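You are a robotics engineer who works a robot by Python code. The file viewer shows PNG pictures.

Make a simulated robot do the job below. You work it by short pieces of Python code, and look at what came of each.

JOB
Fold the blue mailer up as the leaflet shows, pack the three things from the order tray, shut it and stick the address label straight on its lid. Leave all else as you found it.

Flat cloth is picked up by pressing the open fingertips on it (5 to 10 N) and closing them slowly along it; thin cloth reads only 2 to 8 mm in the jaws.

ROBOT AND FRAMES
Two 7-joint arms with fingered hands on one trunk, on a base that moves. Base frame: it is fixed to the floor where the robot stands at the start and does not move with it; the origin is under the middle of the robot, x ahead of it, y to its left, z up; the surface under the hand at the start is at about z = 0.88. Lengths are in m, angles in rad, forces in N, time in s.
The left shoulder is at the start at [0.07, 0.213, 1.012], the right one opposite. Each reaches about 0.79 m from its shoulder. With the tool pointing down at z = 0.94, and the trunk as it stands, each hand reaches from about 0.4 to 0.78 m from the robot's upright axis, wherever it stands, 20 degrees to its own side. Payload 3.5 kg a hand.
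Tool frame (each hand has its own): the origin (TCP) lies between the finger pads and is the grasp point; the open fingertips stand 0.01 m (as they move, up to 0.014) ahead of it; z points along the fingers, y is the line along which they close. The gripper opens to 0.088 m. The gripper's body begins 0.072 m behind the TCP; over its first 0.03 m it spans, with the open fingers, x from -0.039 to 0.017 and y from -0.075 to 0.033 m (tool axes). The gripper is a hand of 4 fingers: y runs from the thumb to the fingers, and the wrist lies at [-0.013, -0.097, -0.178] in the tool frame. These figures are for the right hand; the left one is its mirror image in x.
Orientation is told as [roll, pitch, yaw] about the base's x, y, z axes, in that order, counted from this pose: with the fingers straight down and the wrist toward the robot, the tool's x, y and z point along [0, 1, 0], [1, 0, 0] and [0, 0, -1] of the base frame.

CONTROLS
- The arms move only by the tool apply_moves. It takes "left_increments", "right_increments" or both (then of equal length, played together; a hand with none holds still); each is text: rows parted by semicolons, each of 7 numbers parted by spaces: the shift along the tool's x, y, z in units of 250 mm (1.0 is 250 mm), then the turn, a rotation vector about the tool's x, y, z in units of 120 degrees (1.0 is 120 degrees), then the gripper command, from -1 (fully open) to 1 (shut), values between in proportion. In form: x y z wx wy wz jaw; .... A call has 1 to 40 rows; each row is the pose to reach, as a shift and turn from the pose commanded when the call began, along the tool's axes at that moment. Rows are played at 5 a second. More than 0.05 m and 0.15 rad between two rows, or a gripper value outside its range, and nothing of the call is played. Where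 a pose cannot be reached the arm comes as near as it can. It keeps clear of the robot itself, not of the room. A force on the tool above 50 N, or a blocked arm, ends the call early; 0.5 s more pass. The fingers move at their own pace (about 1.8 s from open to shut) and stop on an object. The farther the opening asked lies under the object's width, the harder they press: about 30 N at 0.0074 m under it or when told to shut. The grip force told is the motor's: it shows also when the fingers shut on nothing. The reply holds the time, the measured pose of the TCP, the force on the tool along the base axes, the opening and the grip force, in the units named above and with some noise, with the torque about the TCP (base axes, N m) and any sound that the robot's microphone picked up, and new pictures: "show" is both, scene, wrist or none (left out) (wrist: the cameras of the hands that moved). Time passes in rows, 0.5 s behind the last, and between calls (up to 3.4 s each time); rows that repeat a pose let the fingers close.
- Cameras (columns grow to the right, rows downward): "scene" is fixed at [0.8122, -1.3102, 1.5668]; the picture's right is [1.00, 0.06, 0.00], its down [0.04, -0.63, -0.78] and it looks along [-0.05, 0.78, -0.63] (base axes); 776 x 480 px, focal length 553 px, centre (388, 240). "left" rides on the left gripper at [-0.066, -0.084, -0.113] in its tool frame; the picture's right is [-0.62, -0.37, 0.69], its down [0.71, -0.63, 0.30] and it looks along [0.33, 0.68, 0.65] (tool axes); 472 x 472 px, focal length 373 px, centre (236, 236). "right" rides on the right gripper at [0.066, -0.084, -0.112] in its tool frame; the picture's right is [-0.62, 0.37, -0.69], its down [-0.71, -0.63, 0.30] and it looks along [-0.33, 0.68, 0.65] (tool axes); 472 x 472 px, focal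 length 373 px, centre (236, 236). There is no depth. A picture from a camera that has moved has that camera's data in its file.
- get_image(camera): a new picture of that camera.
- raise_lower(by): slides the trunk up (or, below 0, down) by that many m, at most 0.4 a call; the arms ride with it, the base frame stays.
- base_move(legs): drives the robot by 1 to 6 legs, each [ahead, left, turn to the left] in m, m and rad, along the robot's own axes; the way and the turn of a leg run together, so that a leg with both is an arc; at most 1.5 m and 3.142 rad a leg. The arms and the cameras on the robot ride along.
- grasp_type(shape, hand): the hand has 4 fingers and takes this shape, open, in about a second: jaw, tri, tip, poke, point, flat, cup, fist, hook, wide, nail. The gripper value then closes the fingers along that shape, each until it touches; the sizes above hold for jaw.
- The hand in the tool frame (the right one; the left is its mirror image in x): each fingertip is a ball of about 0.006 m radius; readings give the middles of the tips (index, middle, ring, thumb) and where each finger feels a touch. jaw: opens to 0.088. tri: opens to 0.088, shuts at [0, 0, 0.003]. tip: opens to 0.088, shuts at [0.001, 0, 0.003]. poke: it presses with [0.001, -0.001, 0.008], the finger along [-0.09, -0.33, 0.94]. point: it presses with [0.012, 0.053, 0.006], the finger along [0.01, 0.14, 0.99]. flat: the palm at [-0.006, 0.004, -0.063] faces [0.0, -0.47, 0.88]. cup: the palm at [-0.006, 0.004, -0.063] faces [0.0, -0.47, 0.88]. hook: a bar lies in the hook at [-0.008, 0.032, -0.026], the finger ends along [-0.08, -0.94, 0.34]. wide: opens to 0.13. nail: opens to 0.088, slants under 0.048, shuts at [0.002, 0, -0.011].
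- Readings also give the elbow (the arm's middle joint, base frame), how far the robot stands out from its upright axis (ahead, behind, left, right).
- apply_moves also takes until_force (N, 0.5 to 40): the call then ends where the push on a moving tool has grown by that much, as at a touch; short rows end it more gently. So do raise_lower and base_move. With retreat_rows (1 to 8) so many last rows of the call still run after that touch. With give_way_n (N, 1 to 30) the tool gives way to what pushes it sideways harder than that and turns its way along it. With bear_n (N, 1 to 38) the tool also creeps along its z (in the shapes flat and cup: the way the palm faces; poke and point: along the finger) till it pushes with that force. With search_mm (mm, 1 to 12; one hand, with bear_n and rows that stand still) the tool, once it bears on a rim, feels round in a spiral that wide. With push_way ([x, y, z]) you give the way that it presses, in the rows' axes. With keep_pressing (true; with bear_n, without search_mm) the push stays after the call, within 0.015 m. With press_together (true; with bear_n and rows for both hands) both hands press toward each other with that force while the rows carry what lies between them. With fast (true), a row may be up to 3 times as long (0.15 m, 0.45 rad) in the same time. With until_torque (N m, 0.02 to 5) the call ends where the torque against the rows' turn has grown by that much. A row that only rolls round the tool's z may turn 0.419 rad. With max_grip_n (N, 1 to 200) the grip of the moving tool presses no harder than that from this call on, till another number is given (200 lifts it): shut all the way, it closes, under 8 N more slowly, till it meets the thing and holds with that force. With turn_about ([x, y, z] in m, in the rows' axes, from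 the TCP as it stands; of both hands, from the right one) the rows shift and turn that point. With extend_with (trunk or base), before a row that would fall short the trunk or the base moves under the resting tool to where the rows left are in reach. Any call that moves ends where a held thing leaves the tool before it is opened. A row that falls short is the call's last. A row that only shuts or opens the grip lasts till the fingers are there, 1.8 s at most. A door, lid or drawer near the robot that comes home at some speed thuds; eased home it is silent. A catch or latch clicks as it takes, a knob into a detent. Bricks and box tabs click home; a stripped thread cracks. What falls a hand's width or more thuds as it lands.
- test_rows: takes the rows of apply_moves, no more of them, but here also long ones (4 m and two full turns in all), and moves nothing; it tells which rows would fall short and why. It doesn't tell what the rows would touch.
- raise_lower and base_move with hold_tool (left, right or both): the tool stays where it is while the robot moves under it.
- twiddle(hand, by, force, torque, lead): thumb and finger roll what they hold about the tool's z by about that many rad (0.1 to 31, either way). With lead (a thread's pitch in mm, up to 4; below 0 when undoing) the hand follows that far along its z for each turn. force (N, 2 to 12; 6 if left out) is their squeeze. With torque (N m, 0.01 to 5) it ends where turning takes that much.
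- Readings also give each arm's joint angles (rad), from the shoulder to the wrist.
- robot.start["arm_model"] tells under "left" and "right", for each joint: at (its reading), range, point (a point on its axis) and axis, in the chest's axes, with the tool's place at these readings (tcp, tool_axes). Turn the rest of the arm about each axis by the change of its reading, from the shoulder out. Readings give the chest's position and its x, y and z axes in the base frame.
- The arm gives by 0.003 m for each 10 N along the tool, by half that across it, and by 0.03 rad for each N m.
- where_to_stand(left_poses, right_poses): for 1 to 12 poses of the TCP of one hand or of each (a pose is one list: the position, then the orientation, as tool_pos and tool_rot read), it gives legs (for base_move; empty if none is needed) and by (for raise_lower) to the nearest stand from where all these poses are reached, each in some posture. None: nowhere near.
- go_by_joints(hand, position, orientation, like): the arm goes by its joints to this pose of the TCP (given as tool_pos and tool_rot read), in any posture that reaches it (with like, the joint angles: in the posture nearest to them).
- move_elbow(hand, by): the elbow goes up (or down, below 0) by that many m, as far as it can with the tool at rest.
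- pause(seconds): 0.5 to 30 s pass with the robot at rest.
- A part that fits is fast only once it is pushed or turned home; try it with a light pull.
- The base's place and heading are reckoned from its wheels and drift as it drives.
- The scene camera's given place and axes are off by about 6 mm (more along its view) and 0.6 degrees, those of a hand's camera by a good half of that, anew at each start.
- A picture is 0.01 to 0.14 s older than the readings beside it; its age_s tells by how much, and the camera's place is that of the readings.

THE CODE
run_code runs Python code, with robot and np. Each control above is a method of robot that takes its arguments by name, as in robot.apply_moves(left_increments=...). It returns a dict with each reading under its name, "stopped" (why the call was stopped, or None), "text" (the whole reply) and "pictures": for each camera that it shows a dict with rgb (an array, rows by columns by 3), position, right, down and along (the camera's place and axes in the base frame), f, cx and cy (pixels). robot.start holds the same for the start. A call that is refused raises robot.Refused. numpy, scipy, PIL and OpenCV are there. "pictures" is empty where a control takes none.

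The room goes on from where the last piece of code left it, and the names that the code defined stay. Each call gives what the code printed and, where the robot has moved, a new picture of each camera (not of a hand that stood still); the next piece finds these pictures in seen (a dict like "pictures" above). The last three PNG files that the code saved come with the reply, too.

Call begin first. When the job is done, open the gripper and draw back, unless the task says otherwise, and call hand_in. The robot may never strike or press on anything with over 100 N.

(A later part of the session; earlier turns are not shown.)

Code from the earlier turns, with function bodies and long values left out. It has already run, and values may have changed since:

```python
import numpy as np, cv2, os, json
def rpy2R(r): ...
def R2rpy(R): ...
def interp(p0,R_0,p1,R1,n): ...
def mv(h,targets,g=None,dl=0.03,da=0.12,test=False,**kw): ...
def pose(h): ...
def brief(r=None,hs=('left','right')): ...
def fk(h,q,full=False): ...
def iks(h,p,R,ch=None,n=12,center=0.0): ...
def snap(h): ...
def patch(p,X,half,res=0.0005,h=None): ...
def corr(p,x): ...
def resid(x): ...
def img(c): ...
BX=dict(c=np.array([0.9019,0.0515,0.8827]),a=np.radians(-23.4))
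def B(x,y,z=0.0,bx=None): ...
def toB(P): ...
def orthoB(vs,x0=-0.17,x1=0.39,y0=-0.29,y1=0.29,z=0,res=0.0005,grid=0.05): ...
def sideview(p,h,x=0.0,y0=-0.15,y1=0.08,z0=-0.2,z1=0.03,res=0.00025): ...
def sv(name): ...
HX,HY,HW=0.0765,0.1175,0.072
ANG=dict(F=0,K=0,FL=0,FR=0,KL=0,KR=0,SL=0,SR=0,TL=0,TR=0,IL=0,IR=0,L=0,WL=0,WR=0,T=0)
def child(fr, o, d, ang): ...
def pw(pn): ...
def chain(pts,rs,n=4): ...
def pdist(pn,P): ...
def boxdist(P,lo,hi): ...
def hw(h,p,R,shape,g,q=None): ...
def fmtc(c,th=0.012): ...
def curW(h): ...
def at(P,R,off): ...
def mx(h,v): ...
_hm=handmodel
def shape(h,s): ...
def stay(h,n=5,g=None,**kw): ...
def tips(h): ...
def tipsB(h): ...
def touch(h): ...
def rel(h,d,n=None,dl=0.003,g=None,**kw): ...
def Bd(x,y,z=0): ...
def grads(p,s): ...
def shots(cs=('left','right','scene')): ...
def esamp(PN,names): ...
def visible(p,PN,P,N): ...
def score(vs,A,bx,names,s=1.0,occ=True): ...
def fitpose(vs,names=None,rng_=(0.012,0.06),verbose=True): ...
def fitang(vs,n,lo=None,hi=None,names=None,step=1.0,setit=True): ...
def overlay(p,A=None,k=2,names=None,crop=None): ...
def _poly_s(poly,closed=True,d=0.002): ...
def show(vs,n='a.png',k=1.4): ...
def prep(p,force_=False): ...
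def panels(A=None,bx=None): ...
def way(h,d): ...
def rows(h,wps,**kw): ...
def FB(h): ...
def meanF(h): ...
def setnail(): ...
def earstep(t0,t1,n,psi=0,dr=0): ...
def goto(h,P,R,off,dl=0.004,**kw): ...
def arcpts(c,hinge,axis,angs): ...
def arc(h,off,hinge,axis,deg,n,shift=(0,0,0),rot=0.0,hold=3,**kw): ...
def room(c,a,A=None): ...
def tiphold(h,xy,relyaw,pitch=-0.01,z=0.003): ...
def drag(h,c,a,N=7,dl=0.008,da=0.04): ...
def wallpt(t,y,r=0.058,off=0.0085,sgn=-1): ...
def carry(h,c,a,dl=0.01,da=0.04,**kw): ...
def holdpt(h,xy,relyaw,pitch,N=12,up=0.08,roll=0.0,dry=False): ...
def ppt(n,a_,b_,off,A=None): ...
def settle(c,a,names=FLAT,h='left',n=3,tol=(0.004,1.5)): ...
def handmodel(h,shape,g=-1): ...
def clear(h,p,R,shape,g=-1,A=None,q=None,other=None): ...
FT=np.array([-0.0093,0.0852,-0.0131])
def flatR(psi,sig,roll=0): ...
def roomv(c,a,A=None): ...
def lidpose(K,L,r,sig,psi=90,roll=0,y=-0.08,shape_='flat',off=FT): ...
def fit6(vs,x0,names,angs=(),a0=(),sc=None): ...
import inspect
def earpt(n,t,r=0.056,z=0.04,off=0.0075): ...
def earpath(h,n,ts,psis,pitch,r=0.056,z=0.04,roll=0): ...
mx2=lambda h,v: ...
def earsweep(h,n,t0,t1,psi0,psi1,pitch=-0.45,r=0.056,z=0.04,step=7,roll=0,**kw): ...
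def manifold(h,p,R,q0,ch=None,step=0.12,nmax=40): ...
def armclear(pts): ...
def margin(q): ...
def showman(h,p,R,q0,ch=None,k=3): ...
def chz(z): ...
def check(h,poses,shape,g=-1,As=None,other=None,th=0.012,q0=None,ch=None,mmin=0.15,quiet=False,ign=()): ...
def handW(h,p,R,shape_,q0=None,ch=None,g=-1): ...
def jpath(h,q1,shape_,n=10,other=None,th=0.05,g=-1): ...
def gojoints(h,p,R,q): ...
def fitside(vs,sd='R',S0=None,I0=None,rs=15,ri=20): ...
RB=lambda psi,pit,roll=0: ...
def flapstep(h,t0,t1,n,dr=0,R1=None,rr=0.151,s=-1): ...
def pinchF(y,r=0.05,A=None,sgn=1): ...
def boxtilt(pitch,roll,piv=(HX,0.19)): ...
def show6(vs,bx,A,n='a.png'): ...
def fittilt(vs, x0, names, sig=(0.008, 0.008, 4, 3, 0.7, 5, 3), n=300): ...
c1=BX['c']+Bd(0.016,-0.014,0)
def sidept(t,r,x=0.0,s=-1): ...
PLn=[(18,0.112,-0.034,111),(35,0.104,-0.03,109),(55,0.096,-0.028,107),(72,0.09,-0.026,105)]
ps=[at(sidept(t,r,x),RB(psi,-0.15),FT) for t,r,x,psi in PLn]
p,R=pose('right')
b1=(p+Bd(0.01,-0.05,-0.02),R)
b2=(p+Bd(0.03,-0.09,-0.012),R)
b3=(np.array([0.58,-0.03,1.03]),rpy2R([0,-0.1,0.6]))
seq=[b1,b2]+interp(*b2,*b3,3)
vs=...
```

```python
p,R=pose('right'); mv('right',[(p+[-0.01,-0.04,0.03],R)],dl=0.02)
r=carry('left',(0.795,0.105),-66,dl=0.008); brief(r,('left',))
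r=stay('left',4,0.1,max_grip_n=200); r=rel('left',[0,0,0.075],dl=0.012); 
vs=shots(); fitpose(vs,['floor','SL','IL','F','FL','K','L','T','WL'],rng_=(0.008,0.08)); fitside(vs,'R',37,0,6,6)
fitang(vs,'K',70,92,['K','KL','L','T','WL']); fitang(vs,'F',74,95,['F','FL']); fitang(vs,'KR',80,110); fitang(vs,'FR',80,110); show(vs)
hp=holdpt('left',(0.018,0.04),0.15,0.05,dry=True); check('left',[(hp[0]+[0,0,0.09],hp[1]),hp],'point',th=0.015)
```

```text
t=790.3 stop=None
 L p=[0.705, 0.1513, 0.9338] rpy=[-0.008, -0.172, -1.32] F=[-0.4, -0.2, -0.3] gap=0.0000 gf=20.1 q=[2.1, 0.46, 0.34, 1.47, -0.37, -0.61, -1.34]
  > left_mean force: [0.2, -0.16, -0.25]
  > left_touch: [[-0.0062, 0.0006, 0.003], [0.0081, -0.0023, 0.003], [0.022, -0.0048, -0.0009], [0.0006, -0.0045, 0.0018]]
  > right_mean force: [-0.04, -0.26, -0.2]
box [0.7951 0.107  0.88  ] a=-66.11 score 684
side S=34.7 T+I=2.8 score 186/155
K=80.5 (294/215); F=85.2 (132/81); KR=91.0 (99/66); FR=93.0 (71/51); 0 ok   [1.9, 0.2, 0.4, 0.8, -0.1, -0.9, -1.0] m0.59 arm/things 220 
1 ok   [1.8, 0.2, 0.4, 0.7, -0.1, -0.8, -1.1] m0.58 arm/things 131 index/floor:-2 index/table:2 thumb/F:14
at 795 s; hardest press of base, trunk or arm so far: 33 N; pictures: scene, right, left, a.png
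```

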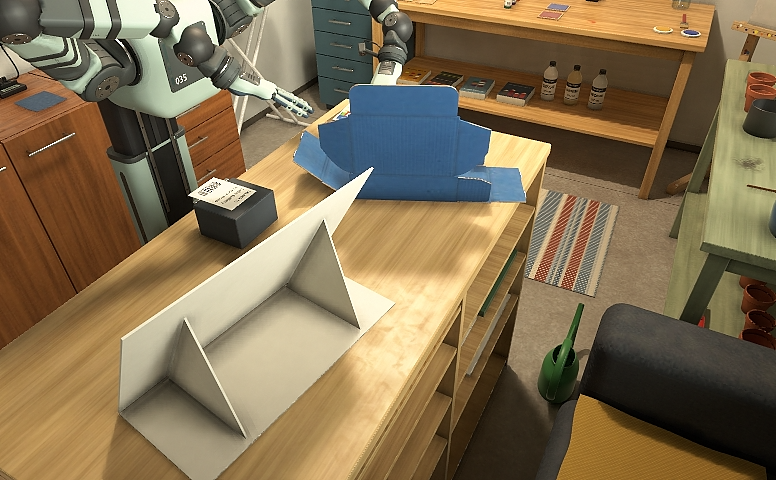

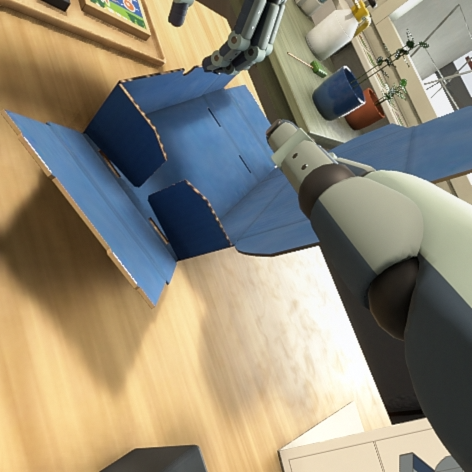

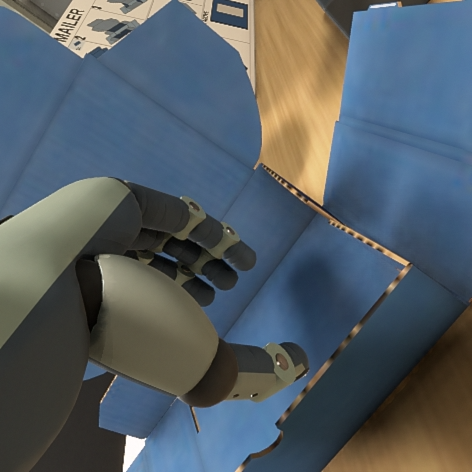

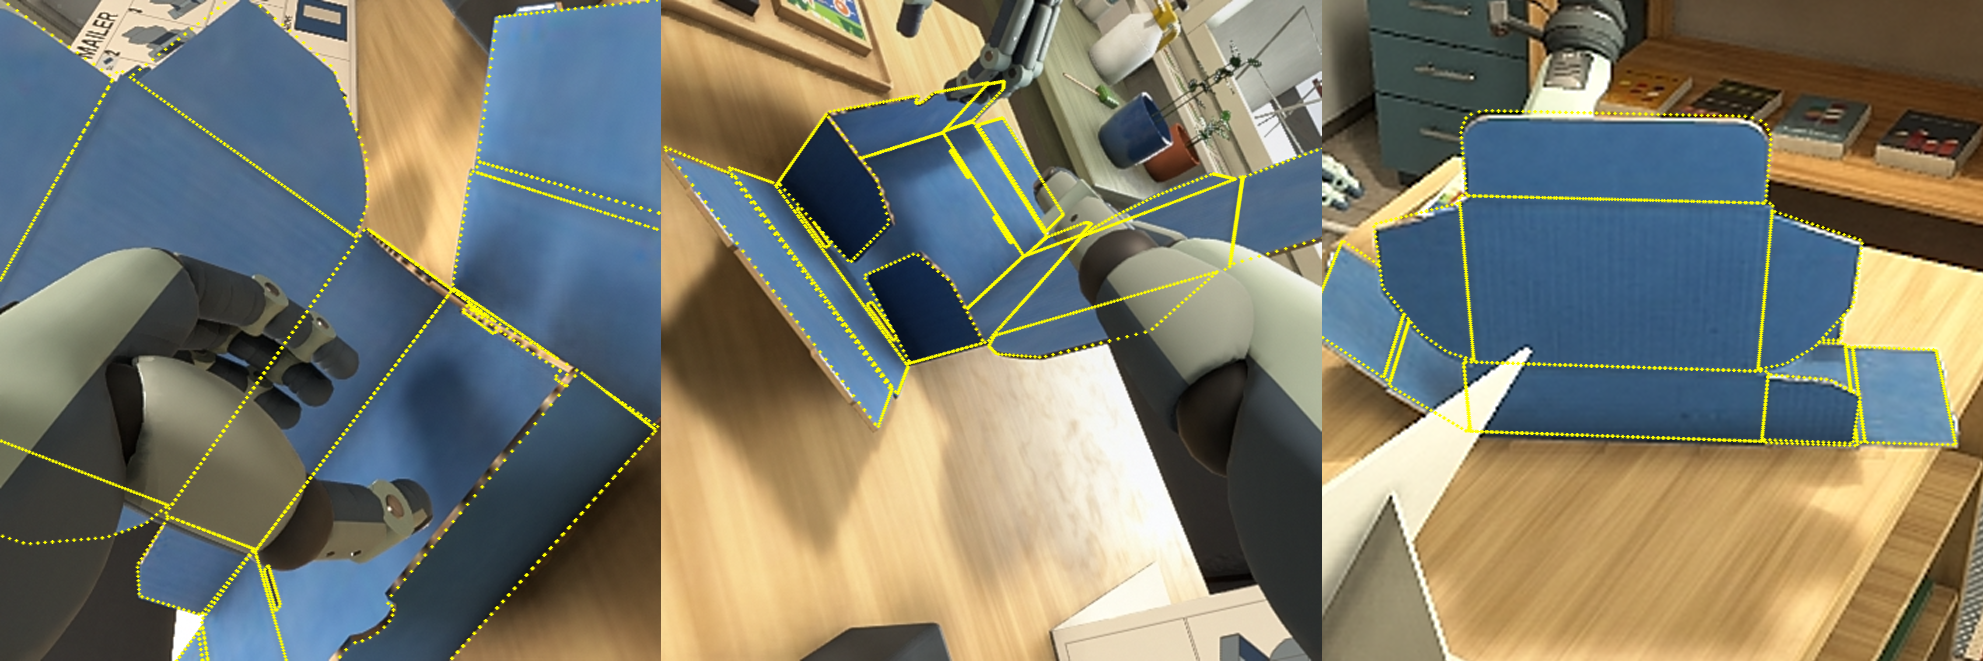

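```python
shape('left','point'); holdpt('left',(0.018,0.04),0.15,0.05,N=17,up=0.09)
def sideA(S_,phi,sd='R'): return {'S'+sd:S_,'T'+sd:min(phi*0.52,90),'I'+sd:phi-min(phi*0.52,90)}
def innerpt(S_,phi,r=0.052,x=0.0,off=0.009,sd='R'):
    return ppt('I'+sd,r,x if sd=='R' else -x,-off,sideA(S_,phi,sd))
SQ=[(35,0),(50,6),(70,10),(88,14),(90,40),(90,65),(90,90)]
print([np.round(toB(innerpt(*s)),4).tolist() for s in SQ])
pre=at(B(-0.005,-0.252,0.055),RB(104,-0.12),FT)
ps=[at(innerpt(s,f,x=-0.005),RB(psi,-0.12),FT) for (s,f),psi in zip(SQ,(104,102,100,98,96,94,92))]
p,R=pose('right'); pre0=(pre[0]+[0,0,0.06]+Bd(0,-0.008,0),pre[1])
check('right',interp(p,R,*pre0,3)+[pre],'flat',other=curW('left'),th=0.02)
check('right',ps,'flat',As=[sideA(*s) for s in SQ],other=curW('left'),th=0.02,q0=check.q)
for s in SQ[3:]: print(s,fmtc(clear('left',*pose('left'),'point',-1,sideA(*s)),0.025))
```

```text
hold [0.0177 0.0416 0.0072] [-4.8 -1.8 13.5]
[[0.0, -0.2304, 0.0707], [0.0, -0.2049, 0.1018], [0.0, -0.1621, 0.1271], [0.0, -0.1175, 0.1348], [0.0, -0.0888, 0.1273], [0.0, -0.0708, 0.1112], [0.0, -0.0611, 0.0892]]
0 BAD  [2.4, 0.8, 1.1, 2.5, 0.9, 0.2, -0.5] m0.04 arm/disp 205 
1 BAD e0.018 [1.6, 0.7, 1.9, 2.5, 1.4, 0.3, -0.5] m0.02 arm/disp 179 
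2 BAD e0.033 [1.6, 0.7, 1.9, 2.5, 1.4, 0.3, -0.4] m0.02 arm/disp 161 
3 BAD e0.019 [1.3, 0.7, 1.9, 2.5, 1.4, 0.7, -0.6] m0.02 arm/disp 95 
0 BAD e0.006 [1.4, 0.6, 1.9, 2.5, 1.4, 0.6, -0.5] m0.02 arm/disp 113 mid/IR:1 index/IR:4
1 BAD  [1.9, 0.6, 1.3, 2.5, 1.1, 0.5, -0.4] m0.06 arm/disp 143 mid/IR:1 index/IR:8
2 ok   [2.1, 0.5, 1.3, 2.3, 0.9, 0.4, -0.4] m0.23 arm/disp 171 mid/IR:2 index/IR:11
3 ok   [2.1, 0.4, 1.2, 2.1, 0.9, 0.4, -0.5] m0.41 arm/disp 188 mid/IR:1 index/IR:12
4 ok   [2.1, 0.3, 1.2, 2.0, 0.8, 0.3, -0.5] m0.53 arm/disp 190 mid/IR:2 index/IR:11
5 ok   [2.0, 0.3, 1.1, 1.9, 0.8, 0.4, -0.5] m0.62 arm/disp 184 mid/IR:2 index/IR:9
6 ok   [2.0, 0.2, 1.1, 1.8, 0.8, 0.4, -0.4] m0.62 arm/disp 174 mid/IR:0 index/IR:6
(88, 14) index/floor:-5 index/table:-1 thumb/F:9 palm/F:11 thumb/floor:16 thumb/table:20 mid/floor:22
(90, 40) index/floor:-5 index/table:-1 thumb/F:9 palm/F:11 thumb/floor:16 thumb/table:20 mid/floor:22
(90, 65) index/floor:-5 index/table:-1 thumb/F:9 palm/F:11 thumb/floor:16 thumb/table:20 mid/floor:22
(90, 90) index/floor:-5 index/table:-1 thumb/F:9 palm/F:11 thumb/floor:16 thumb/table:20 mid/floor:22
at 803 s; hardest press of base, trunk or arm so far: 33 N; pictures: scene, left
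```

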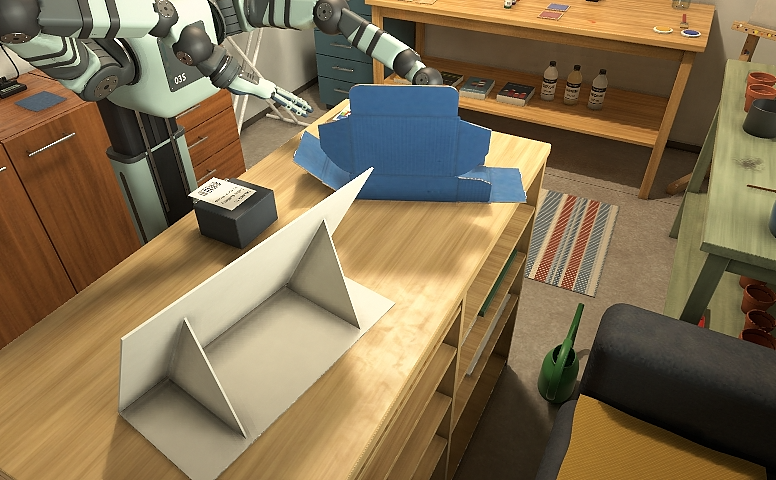

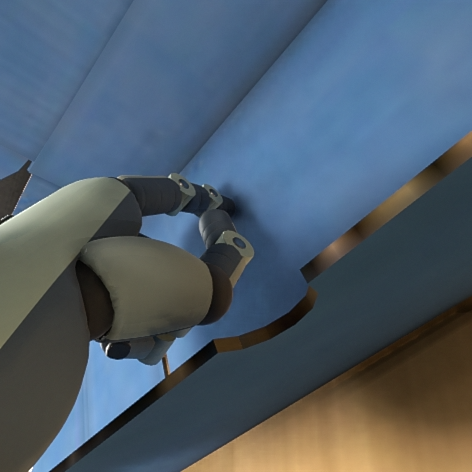

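```python
def jawtips(g):
    s=(g+1)/2; return np.array([-0.009,0.05+(0.006-0.05)*s,0.003]),np.array([0,-0.05+(0.05-0.007)*s,0.001+0.002*s])
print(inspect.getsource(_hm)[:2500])
gq=0.0; FI_,TH_=jawtips(gq)
Pth=[B(0,-0.256,0.075),B(0,-0.218,0.107),B(0,-0.165,0.131)]+[innerpt(*s) for s in ((88,14),(90,40),(90,60),(90,75))]
SQ=[(35,0),(50,6),(70,10),(88,14),(90,40),(90,60),(90,75)]
ps=[at(P_,RB(92,-0.05),TH_)+(gq,) for P_ in Pth]
pre=(ps[0][0]+Bd(0,-0.012,0),ps[0][1],gq); pre0=(pre[0]+[0,0,0.05],pre[1],gq)
p,R=pose('right')
check('right',[t+(gq,) for t in interp(p,R,pre0[0],pre0[1],3)]+[pre],'jaw',other=curW('left'),th=0.02)
check('right',ps,'jaw',As=[sideA(*s) for s in SQ],other=curW('left'),th=0.02,q0=check.q)
```

```text
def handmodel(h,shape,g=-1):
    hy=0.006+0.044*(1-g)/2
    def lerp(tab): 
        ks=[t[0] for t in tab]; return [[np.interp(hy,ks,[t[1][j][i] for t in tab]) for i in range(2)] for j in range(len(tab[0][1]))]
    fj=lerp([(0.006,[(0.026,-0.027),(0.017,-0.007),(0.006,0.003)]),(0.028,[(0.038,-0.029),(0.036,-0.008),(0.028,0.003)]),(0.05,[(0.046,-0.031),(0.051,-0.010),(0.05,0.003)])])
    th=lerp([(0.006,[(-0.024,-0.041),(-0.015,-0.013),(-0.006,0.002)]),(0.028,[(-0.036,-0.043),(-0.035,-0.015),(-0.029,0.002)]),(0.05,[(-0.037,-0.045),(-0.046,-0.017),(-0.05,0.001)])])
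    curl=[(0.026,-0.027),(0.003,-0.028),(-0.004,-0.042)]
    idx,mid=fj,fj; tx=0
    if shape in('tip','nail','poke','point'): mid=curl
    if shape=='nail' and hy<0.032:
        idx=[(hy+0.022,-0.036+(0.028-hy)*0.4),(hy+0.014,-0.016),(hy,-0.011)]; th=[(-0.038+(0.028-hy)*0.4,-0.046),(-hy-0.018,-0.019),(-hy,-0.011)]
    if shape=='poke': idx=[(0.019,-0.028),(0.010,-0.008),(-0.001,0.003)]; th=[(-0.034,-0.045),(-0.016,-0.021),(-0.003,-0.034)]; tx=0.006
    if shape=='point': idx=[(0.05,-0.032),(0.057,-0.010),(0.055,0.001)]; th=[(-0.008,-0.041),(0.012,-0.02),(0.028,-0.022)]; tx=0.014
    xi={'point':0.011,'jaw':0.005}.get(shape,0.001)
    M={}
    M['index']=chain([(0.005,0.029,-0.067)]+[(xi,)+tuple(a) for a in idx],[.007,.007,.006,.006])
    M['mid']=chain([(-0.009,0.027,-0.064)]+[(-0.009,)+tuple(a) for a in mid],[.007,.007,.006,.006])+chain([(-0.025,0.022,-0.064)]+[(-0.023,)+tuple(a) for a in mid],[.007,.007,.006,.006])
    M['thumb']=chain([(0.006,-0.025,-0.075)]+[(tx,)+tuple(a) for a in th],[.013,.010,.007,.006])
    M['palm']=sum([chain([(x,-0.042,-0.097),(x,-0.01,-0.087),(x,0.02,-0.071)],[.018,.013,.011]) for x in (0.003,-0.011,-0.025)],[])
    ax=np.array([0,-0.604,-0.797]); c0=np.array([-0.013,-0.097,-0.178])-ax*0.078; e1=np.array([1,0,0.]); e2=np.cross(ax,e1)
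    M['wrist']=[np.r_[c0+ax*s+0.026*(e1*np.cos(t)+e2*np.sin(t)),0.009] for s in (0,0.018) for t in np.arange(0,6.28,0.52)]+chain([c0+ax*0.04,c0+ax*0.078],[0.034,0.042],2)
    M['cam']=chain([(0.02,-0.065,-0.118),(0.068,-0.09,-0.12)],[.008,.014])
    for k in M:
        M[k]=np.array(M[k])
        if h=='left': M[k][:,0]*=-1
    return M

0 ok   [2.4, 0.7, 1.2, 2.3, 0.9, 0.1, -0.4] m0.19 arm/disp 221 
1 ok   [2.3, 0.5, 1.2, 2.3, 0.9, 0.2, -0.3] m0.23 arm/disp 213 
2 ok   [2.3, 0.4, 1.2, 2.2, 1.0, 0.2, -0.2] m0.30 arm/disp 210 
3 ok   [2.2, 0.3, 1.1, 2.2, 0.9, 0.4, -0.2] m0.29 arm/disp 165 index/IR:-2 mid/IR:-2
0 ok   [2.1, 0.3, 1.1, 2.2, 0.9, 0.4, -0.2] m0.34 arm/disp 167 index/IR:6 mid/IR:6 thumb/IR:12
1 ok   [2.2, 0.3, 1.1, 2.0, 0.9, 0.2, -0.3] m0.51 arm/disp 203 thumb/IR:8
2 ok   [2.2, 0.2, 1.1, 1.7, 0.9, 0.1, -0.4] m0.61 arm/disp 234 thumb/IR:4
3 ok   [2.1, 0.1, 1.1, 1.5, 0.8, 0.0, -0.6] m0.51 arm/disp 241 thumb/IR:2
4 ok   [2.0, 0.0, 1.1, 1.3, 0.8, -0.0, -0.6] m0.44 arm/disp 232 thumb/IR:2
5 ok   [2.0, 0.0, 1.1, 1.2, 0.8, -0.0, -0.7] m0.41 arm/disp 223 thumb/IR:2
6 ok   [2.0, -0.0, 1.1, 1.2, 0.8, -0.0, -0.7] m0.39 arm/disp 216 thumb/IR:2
at 803 s; hardest press of base, trunk or arm so far: 33 N; pictures: none, as the robot has not moved
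```

```python
shape('right','jaw'); stay('right',1,gq)
pre0=(ps[0][0]+[0,0,0.05],ps[0][1])
r=mv('right',[pre0],dl=0.015); r=mv('right',[ps[0]],dl=0.006,until_force=2.5); brief(r,('right',))
if r['stopped'] is None:
    r=mv('right',[(ps[0][0]+Bd(0,0.012,0.002),ps[0][1])]+ps[1:4],dl=0.007); r=stay('right',3); brief(r); print(tipsB('right'),meanF('right'))
vs=shots(); ANG.update(sideA(86,12)); fitside(vs,'R',84,12,10,15); show(vs)
```

```text
t=810.9 stop=None
 R p=[0.5867, 0.0178, 0.9596] rpy=[-0.001, -0.049, 0.452] F=[0.6, -0.7, -0.4] gap=0.0442 gf=0.1 q=[2.26, 0.24, 0.98, 2.18, 0.77, 0.35, -0.16]
  > left_touch: [[-0.0136, 0.0574, 0.0035], -, -, -]
t=817.1 stop=None
 L p=[0.8219, 0.1567, 0.8873] rpy=[0.004, 0.01, -1.013] F=[-3.0, 1.4, 16.2] gap=0.0001 gf=0.0 q=[1.74, 0.19, 0.41, 0.72, -0.2, -0.76, -1.03]
 R p=[0.7112, 0.0711, 1.0165] rpy=[0.0, -0.048, 0.453] F=[-0.7, -0.1, -0.2] gap=0.0439 gf=0.0 q=[2.2, 0.07, 0.99, 1.53, 0.71, -0.04, -0.45]
  > left_mean force: [-2.33, 2.46, 16.86]
  > left_touch: [[-0.0148, 0.0572, 0.0038], -, -, -]
  > right_mean force: [-0.93, 0.42, 0.02]
  > right_touch: [-, -, -, [0.0006, -0.0234, 0.0037]]
[[-6.600e-03 -6.350e-02  1.347e-01]
 [ 6.600e-03 -6.290e-02  1.346e-01]
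 [ 2.100e-02 -6.160e-02  1.373e-01]
 [-1.000e-04 -1.198e-01  1.321e-01]] [-0.4 -0.9  0. ]
side S=73.2 T+I=0.8 score 47/31
at 817 s; hardest press of base, trunk or arm so far: 33 N; pictures: scene, right, a.png
```

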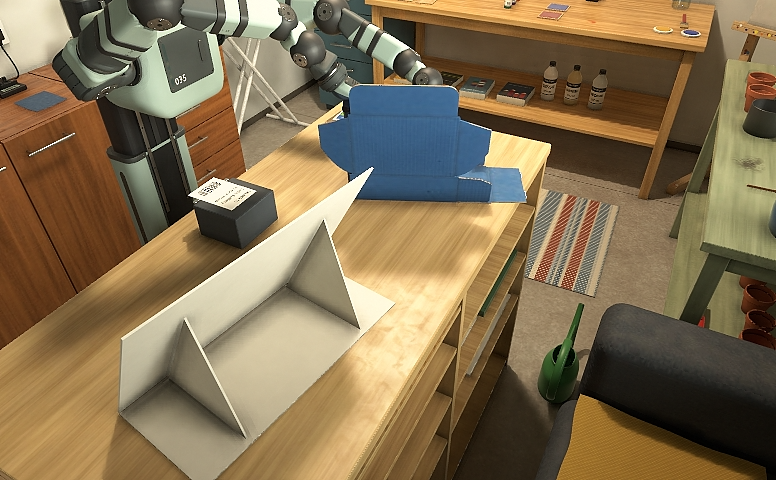

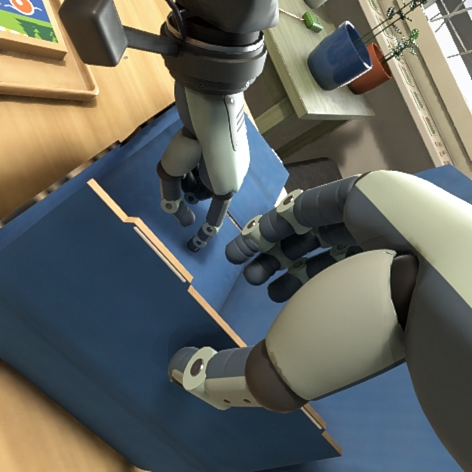

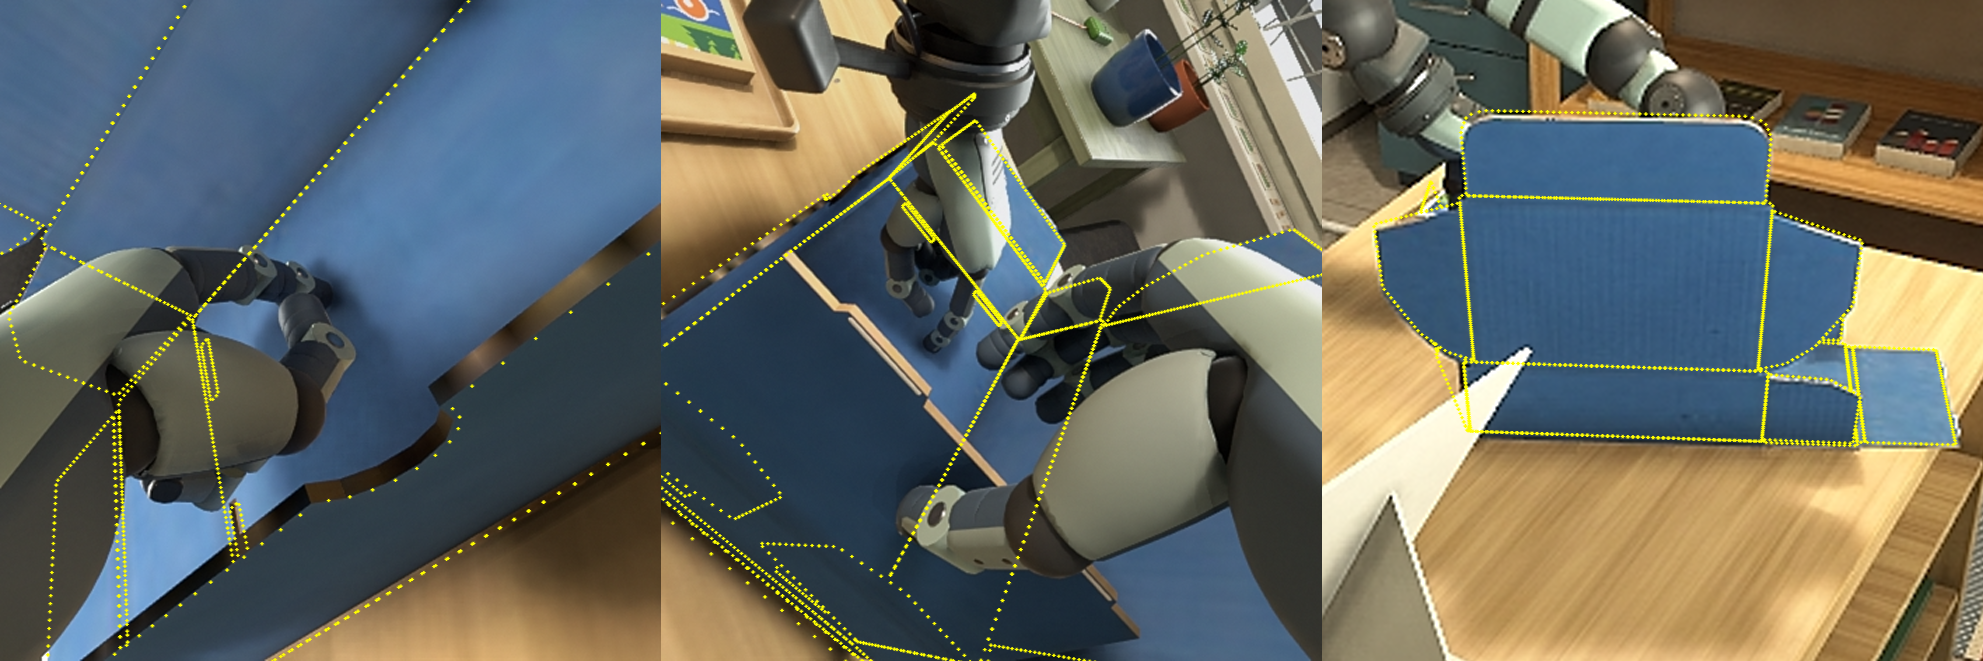

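```python
fitside(vs[1:2],'R',84,20,6,15)
r=mv('right',ps[4:],dl=0.006); r=stay('right',3); brief(r); print(tipsB('right'),meanF('right'))
vs=shots(); fitside(vs[:2],'R',88,75,6,18); show(vs)
```

```text
side S=84.0 T+I=17.1 score 44/31
t=820.9 stop=None
 L p=[0.8221, 0.1565, 0.8873] rpy=[0.004, 0.01, -1.013] F=[-2.8, 1.1, 17.0] gap=0.0806 gf=0.1 q=[1.74, 0.19, 0.41, 0.72, -0.2, -0.76, -1.03]
 R p=[0.7606, 0.0937, 0.9894] rpy=[0.002, -0.05, 0.449] F=[0.4, -0.6, 2.0] gap=0.0430 gf=0.2 q=[2.06, -0.07, 0.92, 1.21, 0.64, -0.12, -0.54]
  > left_mean force: [-1.99, 1.3, 16.7]
  > left_touch: [[-0.0142, 0.0568, 0.0038], -, -, -]
  > right_mean force: [-0.88, -0.11, 1.23]
  > right_touch: [-, -, -, [-0.0004, -0.0294, 0.0088]]
[[-0.0072 -0.0092  0.1077]
 [ 0.006  -0.0087  0.1076]
 [ 0.0204 -0.0074  0.1102]
 [-0.0005 -0.0646  0.1057]] [ 0.1 -0.9  1.2]
side S=94.8 T+I=72.6 score 13/3
at 821 s; hardest press of base, trunk or arm so far: 33 N; pictures: scene, right, left, a.png
```

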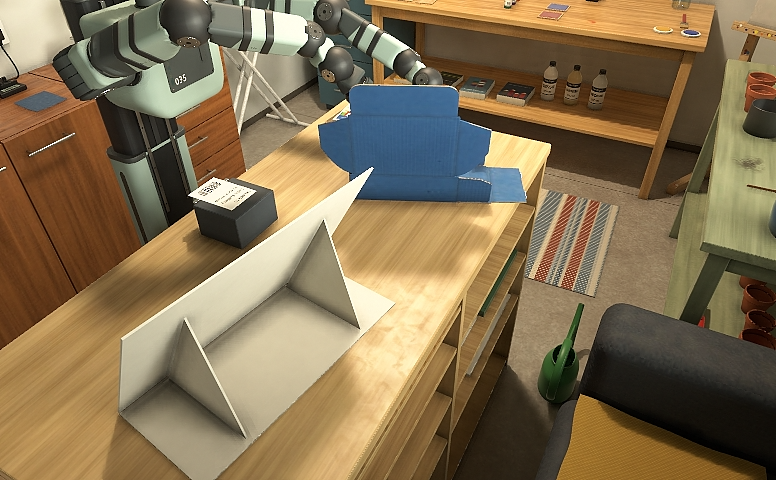

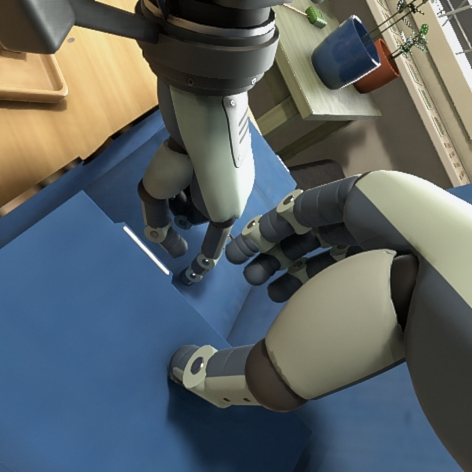

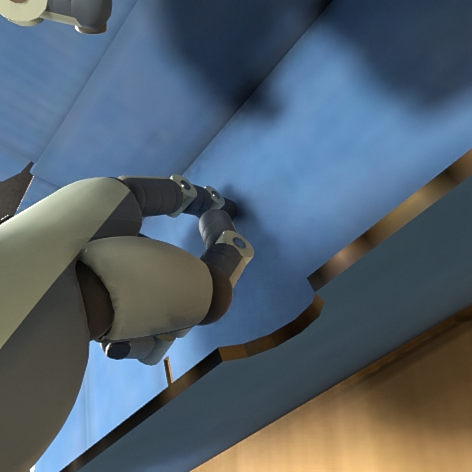

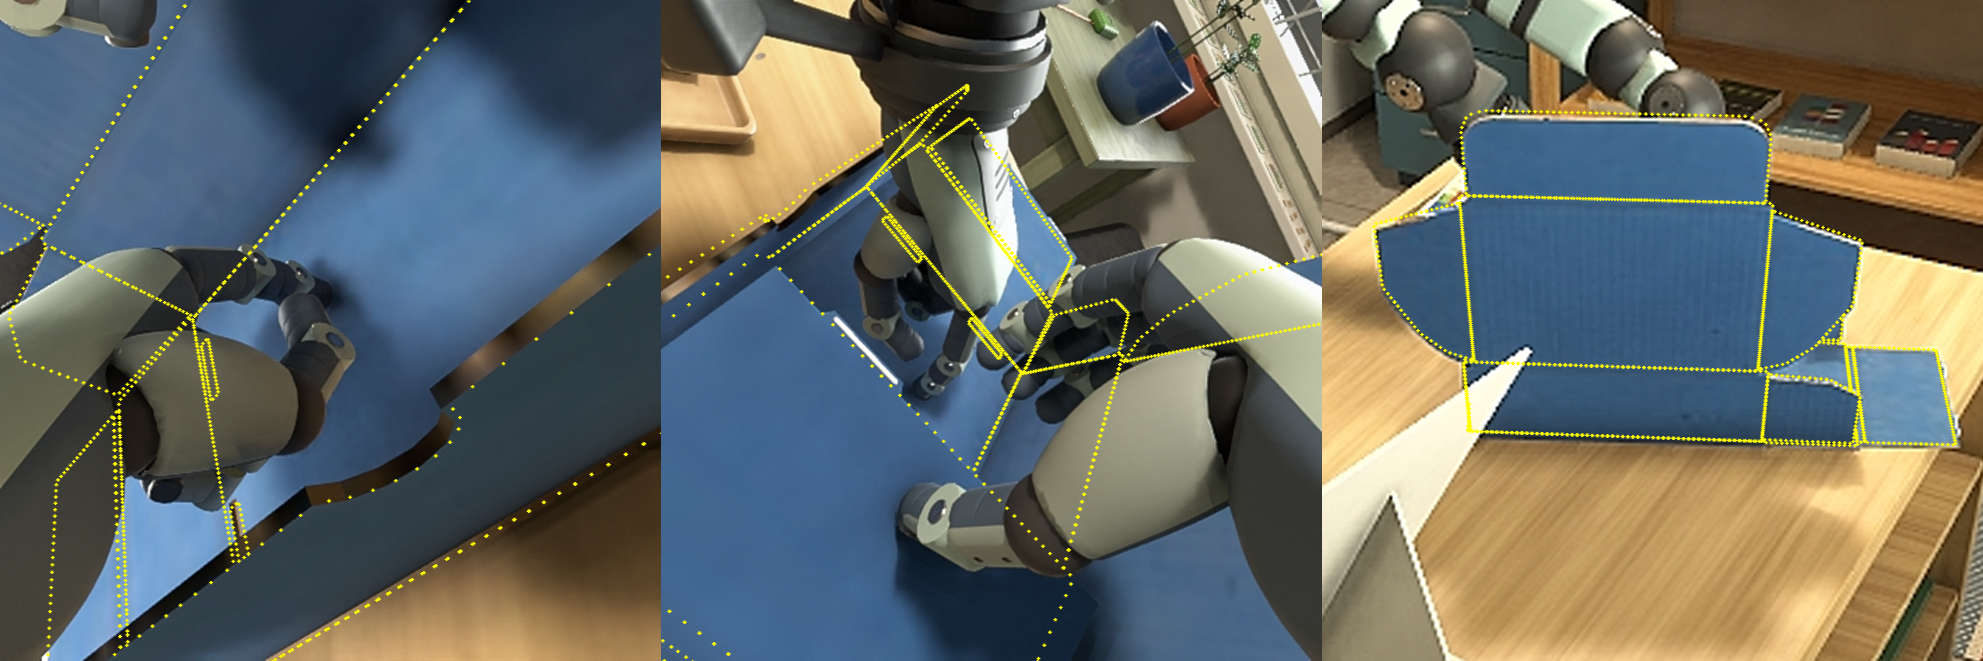

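```python
back=[ps[5],ps[4],ps[3]]+[at(B(0,-0.15,0.137),ps[0][1],TH_),at(B(0,-0.172,0.137),ps[0][1],TH_),at(B(0,-0.185,0.185),ps[0][1],TH_)]
r=mv('right',back,dl=0.009); brief(r,('right',))
vs=shots(); fitside(vs,'R',58,38,12,24); fitang(vs,'K',70,92,['K','KL','L','T','WL']); fitang(vs,'F',74,95,['F','FL']); show(vs)
```

```text
t=825.9 stop=None
 R p=[0.6523, 0.0424, 1.0667] rpy=[0.004, -0.05, 0.449] F=[-0.3, -0.6, 0.4] gap=0.0442 gf=0.0 q=[2.38, 0.22, 1.07, 1.82, 0.8, -0.04, -0.34]
  > left_touch: [[-0.014, 0.0579, 0.0037], -, -, -]
side S=63.2 T+I=39.6 score 92/39
K=79.8 (190/150); F=87.5 (85/50);
at 826 s; hardest press of base, trunk or arm so far: 33 N; pictures: scene, right, left, a.png
```

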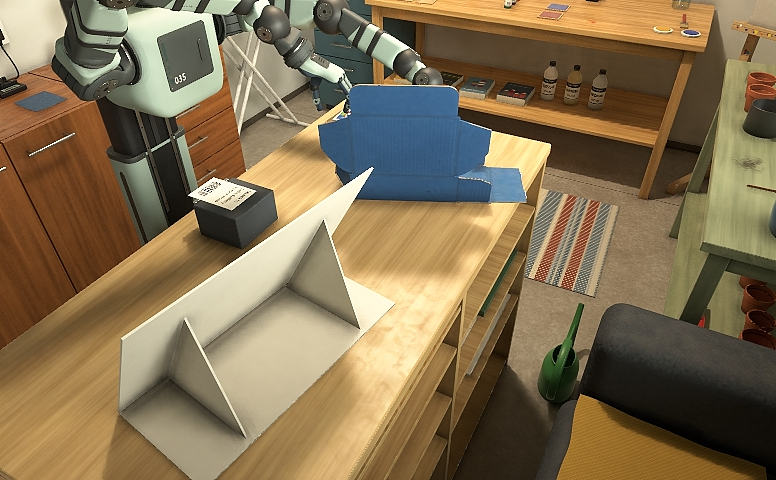

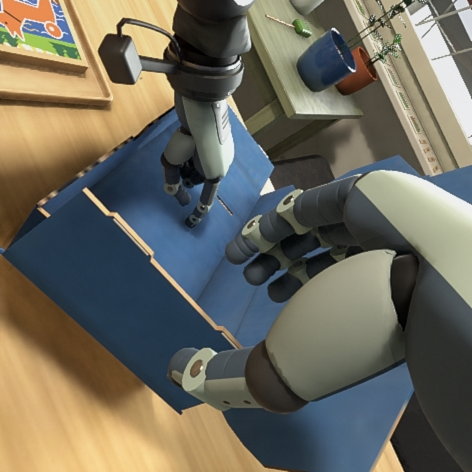

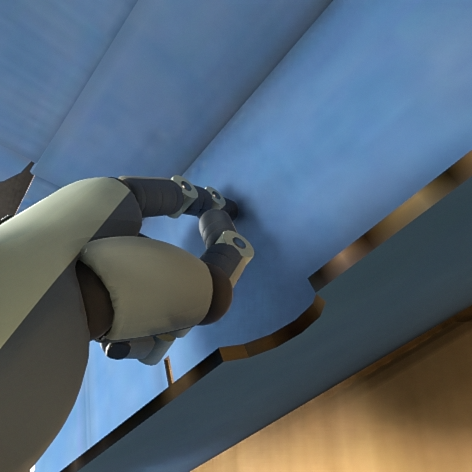

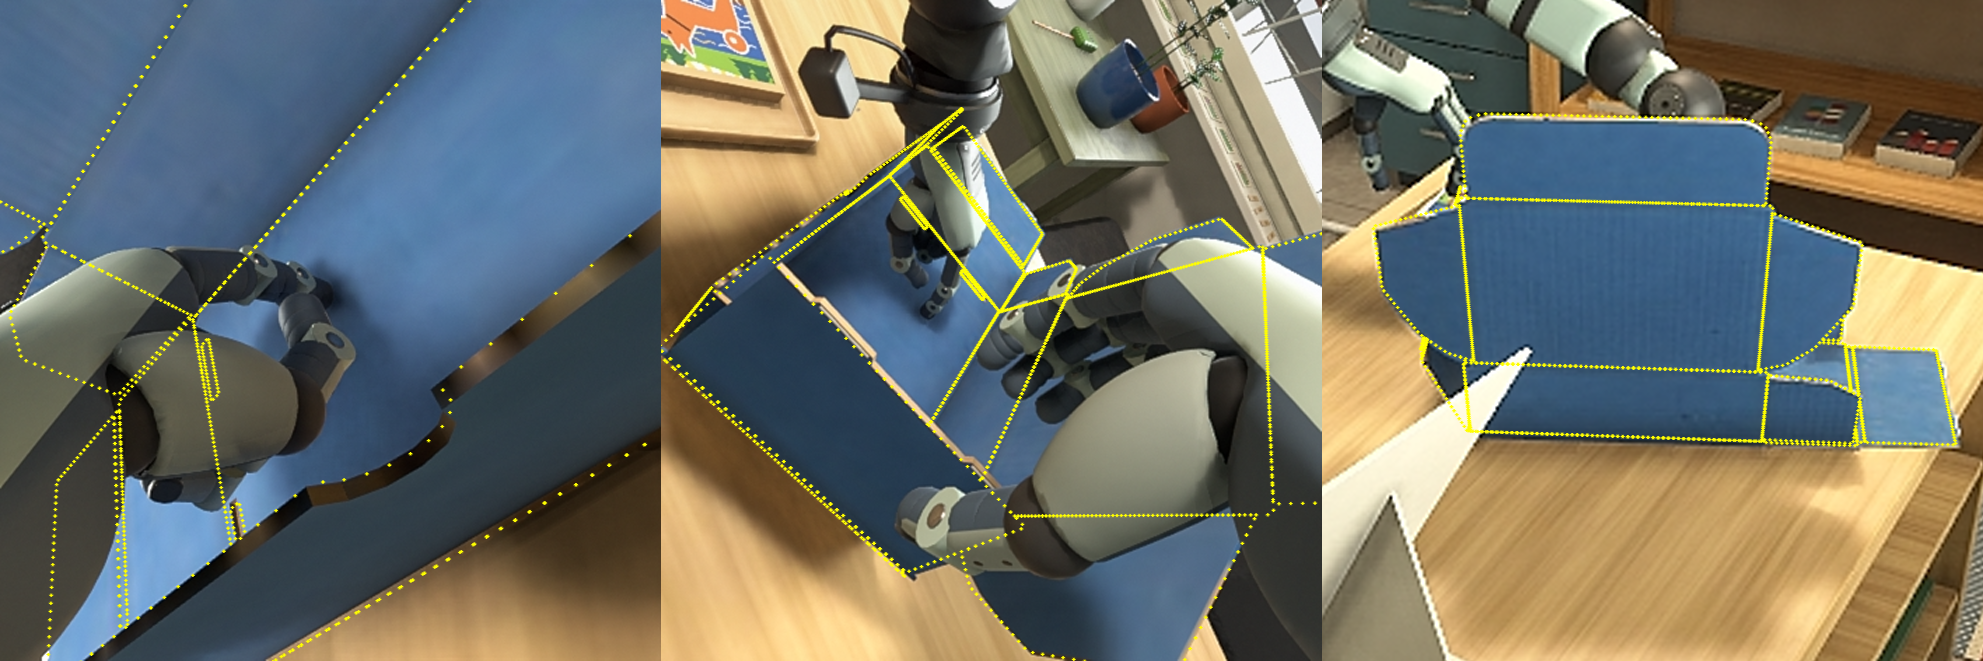

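```python
def rollpose(h,S_,phi,r,pitch=None,g=None,zt=None,sd='R',x=0.0,yt=0.1275,psi=None):
    s=-1 if sd=='R' else 1; psi=-90*s if psi is None else psi
    Pf=innerpt(S_,phi,r,x,sd=sd); f=toB(Pf)
    if g is None:
        zt=f[2] if zt is None else zt
        dy=yt-s*f[1]; dz=f[2]-zt; d=np.hypot(dy,dz); g=float(np.clip(2*(0.1-d)/0.087-1,-1,1)); pitch=-np.arctan2(dz,dy)+np.arctan2(0.001,d)*0
    FI_,TH_=jawtips(g); FI_=FI_*[0,1,1]
    return at(Pf,RB(psi,pitch),FI_)+(g,)
SQ=[(63,40),(76,48),(90,60),(90,75),(90,90),(90,105),(90,120),(90,135),(90,150),(90,165),(90,180)]
def rollseq(h,sd):
    return [rollpose(h,63,40,0.05,-0.35,-1,sd=sd),rollpose(h,76,48,0.05,-0.4,-1,sd=sd),rollpose(h,90,60,0.05,-0.5,-1,sd=sd),rollpose(h,90,75,0.05,zt=0.046,sd=sd),
        rollpose(h,90,90,0.05,zt=0.046,sd=sd),rollpose(h,90,105,0.05,zt=0.046,sd=sd),rollpose(h,90,120,0.049,zt=0.046,sd=sd),rollpose(h,90,135,0.048,zt=0.045,sd=sd),
        rollpose(h,90,150,0.047,sd=sd),rollpose(h,90,165,0.046,sd=sd),rollpose(h,90,180,0.045,sd=sd)]
ps=rollseq('right','R')
for s_,t in zip(SQ,ps): print(s_,np.round(toB(t[0]),4),'pitch %.2f g %.2f'%(R2rpy(t[1])[1],t[2]),'f',np.round(toB(t[0]+t[1]@jawtips(t[2])[0]),4),'th',np.round(toB(t[0]+t[1]@jawtips(t[2])[1]),4))
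pre=(ps[0][0]+Bd(0,-0.012,0),ps[0][1],-1); pre0=(pre[0]+Bd(0,-0.003,0.05),pre[1],-1); p,R=pose('right')
check('right',[t+(-1,) for t in interp(p,R,pre0[0],pre0[1],3)]+[pre],'jaw',other=curW('left'),th=0.02)
check('right',ps,'jaw',As=[sideA(*s) for s in SQ],other=curW('left'),th=0.012,q0=check.q)
```

```text
(63, 40) [ 0.     -0.197   0.1105] pitch -0.35 g -1.00 f [ 0.009  -0.149   0.1248] th [ 0.     -0.2437  0.0924]
(76, 48) [-0.     -0.1609  0.1096] pitch -0.40 g -1.00 f [ 0.009  -0.1136  0.1263] th [-0.     -0.2065  0.0892]
(90, 60) [ 0.     -0.1209  0.0927] pitch -0.50 g -1.00 f [ 0.009  -0.0756  0.114 ] th [ 0.     -0.1643  0.0678]
(90, 75) [ 0.     -0.0996  0.0765] pitch -0.76 g -0.59 f [ 0.009  -0.0678  0.1024] th [ 0.     -0.1286  0.0472]
(90, 90) [ 0.     -0.0969  0.0702] pitch -0.59 g -0.48 f [ 0.009  -0.0631  0.0892] th [ 0.     -0.1283  0.0472]
(90, 105) [ 0.     -0.0958  0.0635] pitch -0.42 g -0.35 f [ 0.009  -0.062   0.0753] th [-0.     -0.1281  0.0472]
(90, 120) [ 0.     -0.0969  0.057 ] pitch -0.25 g -0.18 f [ 0.009  -0.0652  0.0622] th [ 0.     -0.1278  0.0471]
(90, 135) [ 0.     -0.0996  0.0508] pitch -0.10 g 0.01 f [ 0.009  -0.0715  0.0506] th [ 0.     -0.1276  0.046 ]
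(90, 150) [ 0.     -0.1036  0.0441] pitch 0.00 g 0.21 f [ 0.009  -0.0803  0.0411] th [-0.     -0.1275  0.0419]
(90, 165) [ 0.     -0.1088  0.0374] pitch 0.00 g 0.46 f [ 0.009  -0.0909  0.0344] th [-0.     -0.1275  0.035 ]
(90, 180) [ 0.     -0.1146  0.0341] pitch 0.00 g 0.72 f [ 0.009  -0.1025  0.0311] th [ 0.     -0.1275  0.0314]
0 ok   [2.3, 0.3, 1.1, 2.0, 0.9, 0.2, -0.3] m0.52 arm/disp 252 
1 ok   [2.3, 0.4, 1.2, 2.2, 0.9, 0.4, -0.2] m0.36 arm/disp 227 
2 ok   [2.3, 0.4, 1.2, 2.3, 1.0, 0.6, -0.1] m0.21 arm/disp 202 
3 ok   [2.2, 0.3, 1.1, 2.3, 0.9, 0.7, -0.1] m0.22 arm/disp 157 index/IR:13 mid/IR:13
0 ok   [2.1, 0.3, 1.1, 2.2, 0.9, 0.7, -0.2] m0.27 arm/disp 159 index/IR:1 mid/IR:1
1 ok   [2.1, 0.3, 1.1, 2.1, 0.8, 0.8, -0.3] m0.40 arm/disp 159 mid/IR:2 index/IR:2
2 ok   [1.9, 0.3, 1.1, 2.0, 0.5, 0.9, -0.6] m0.53 arm/disp 140 mid/IR:1 index/IR:1
3 ok   [1.9, 0.2, 0.6, 1.9, -0.3, 1.1, -1.0] m0.56 arm/disp 79 mid/IR:2 index/IR:2 thumb/SR:4 thumb/FR:11 thumb/KR:11
4 ok   [1.8, 0.3, 1.0, 1.9, 0.2, 1.0, -0.9] m0.62 arm/disp 112 index/IR:2 mid/IR:2 thumb/SR:4 thumb/FR:10 thumb/KR:11
5 ok   [1.8, 0.3, 1.2, 1.8, 0.6, 0.8, -0.8] m0.70 arm/disp 140 mid/IR:2 index/IR:2 thumb/SR:3 thumb/FR:10 thumb/KR:11
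6 ok   [1.8, 0.3, 1.2, 1.7, 0.8, 0.6, -0.7] m0.66 arm/disp 158 mid/IR:1 index/IR:2 thumb/SR:3 thumb/FR:10 thumb/KR:11
7 ok   [1.8, 0.2, 1.2, 1.6, 0.9, 0.4, -0.6] m0.59 arm/disp 174 index/IR:1 mid/IR:1 thumb/SR:3 thumb/FR:10 thumb/TR:10 thumb/KR:10
8 ok   [1.9, 0.1, 1.2, 1.5, 0.9, 0.2, -0.6] m0.53 arm/disp 180 mid/IR:1 index/IR:2 thumb/SR:3 thumb/TR:8 thumb/FR:10 thumb/KR:10
9 ok   [1.9, 0.1, 1.1, 1.5, 0.8, 0.2, -0.6] m0.54 arm/disp 174 mid/IR:1 index/IR:1 thumb/SR:2 thumb/KR:9 thumb/FR:9 thumb/TR:10
10 ok   [1.9, 0.1, 1.1, 1.6, 0.8, 0.3, -0.5] m0.54 arm/disp 170 mid/IR:1 index/IR:1 thumb/SR:2 index/FR:2 mid/KR:5 mid/SR:7 index/SR:7 thumb/IR:8 thumb/KR:8 thumb/FR:9 mid/FR:11 index/KR:11
at 826 s; hardest press of base, trunk or arm so far: 33 N; pictures: none, as the robot has not moved
```

```python
ps[3]=rollpose('right',90,75,0.05,-0.57,-0.85)
stay('right',1,-1)
r=mv('right',[pre0,pre],dl=0.015); r=mv('right',ps[:4],dl=0.006); 
def rollrows(h,a,b,n=2,dw=1):
    w=[]
    for k,(p_,R_) in enumerate(interp(a[0],a[1],b[0],b[1],n)): w+=[(p_,R_,a[2]+(b[2]-a[2])*(k+1)/n)]*(1+dw)
    return w
w=rollrows('right',ps[3],ps[4],3); r=rows('right',w+[w[-1]]*2); brief(r); print(tipsB('right'),meanF('right'))
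vs=shots(); fitside(vs[:2],'R',88,90,6,15); show(vs)
```

```text
t=840.7 stop=None
 L p=[0.8237, 0.1562, 0.8857] rpy=[0.011, 0.005, -0.996] F=[3.1, 0.9, 16.2] gap=0.0804 gf=0.0 q=[1.73, 0.19, 0.41, 0.71, -0.2, -0.75, -1.03]
 R p=[0.7063, 0.0692, 0.9521] rpy=[-0.002, -0.59, 0.425] F=[-6.1, -2.3, 6.2] gap=0.0382 gf=1.1 q=[2.02, 0.12, 0.76, 1.9, 0.22, 0.95, -0.54]
  > left_mean force: [2.68, 0.22, 15.62]
  > left_touch: [[-0.0132, 0.0571, 0.0028], -, -, -]
  > right_mean force: [-7.55, 0.13, 5.55]
  > right_touch: [-, -, [-0.0259, 0.0193, 0.0068], [0.0003, -0.0226, 0.0052]]
[[-0.0065 -0.0759  0.0829]
 [ 0.0067 -0.0746  0.0829]
 [ 0.0214 -0.0794  0.0839]
 [-0.0023 -0.118   0.055 ]] [-0.2 -7.5  5.6]
side S=90.9 T+I=102.5 score 51/42
at 841 s; hardest press of base, trunk or arm so far: 33 N; pictures: scene, right, left, a.png
```

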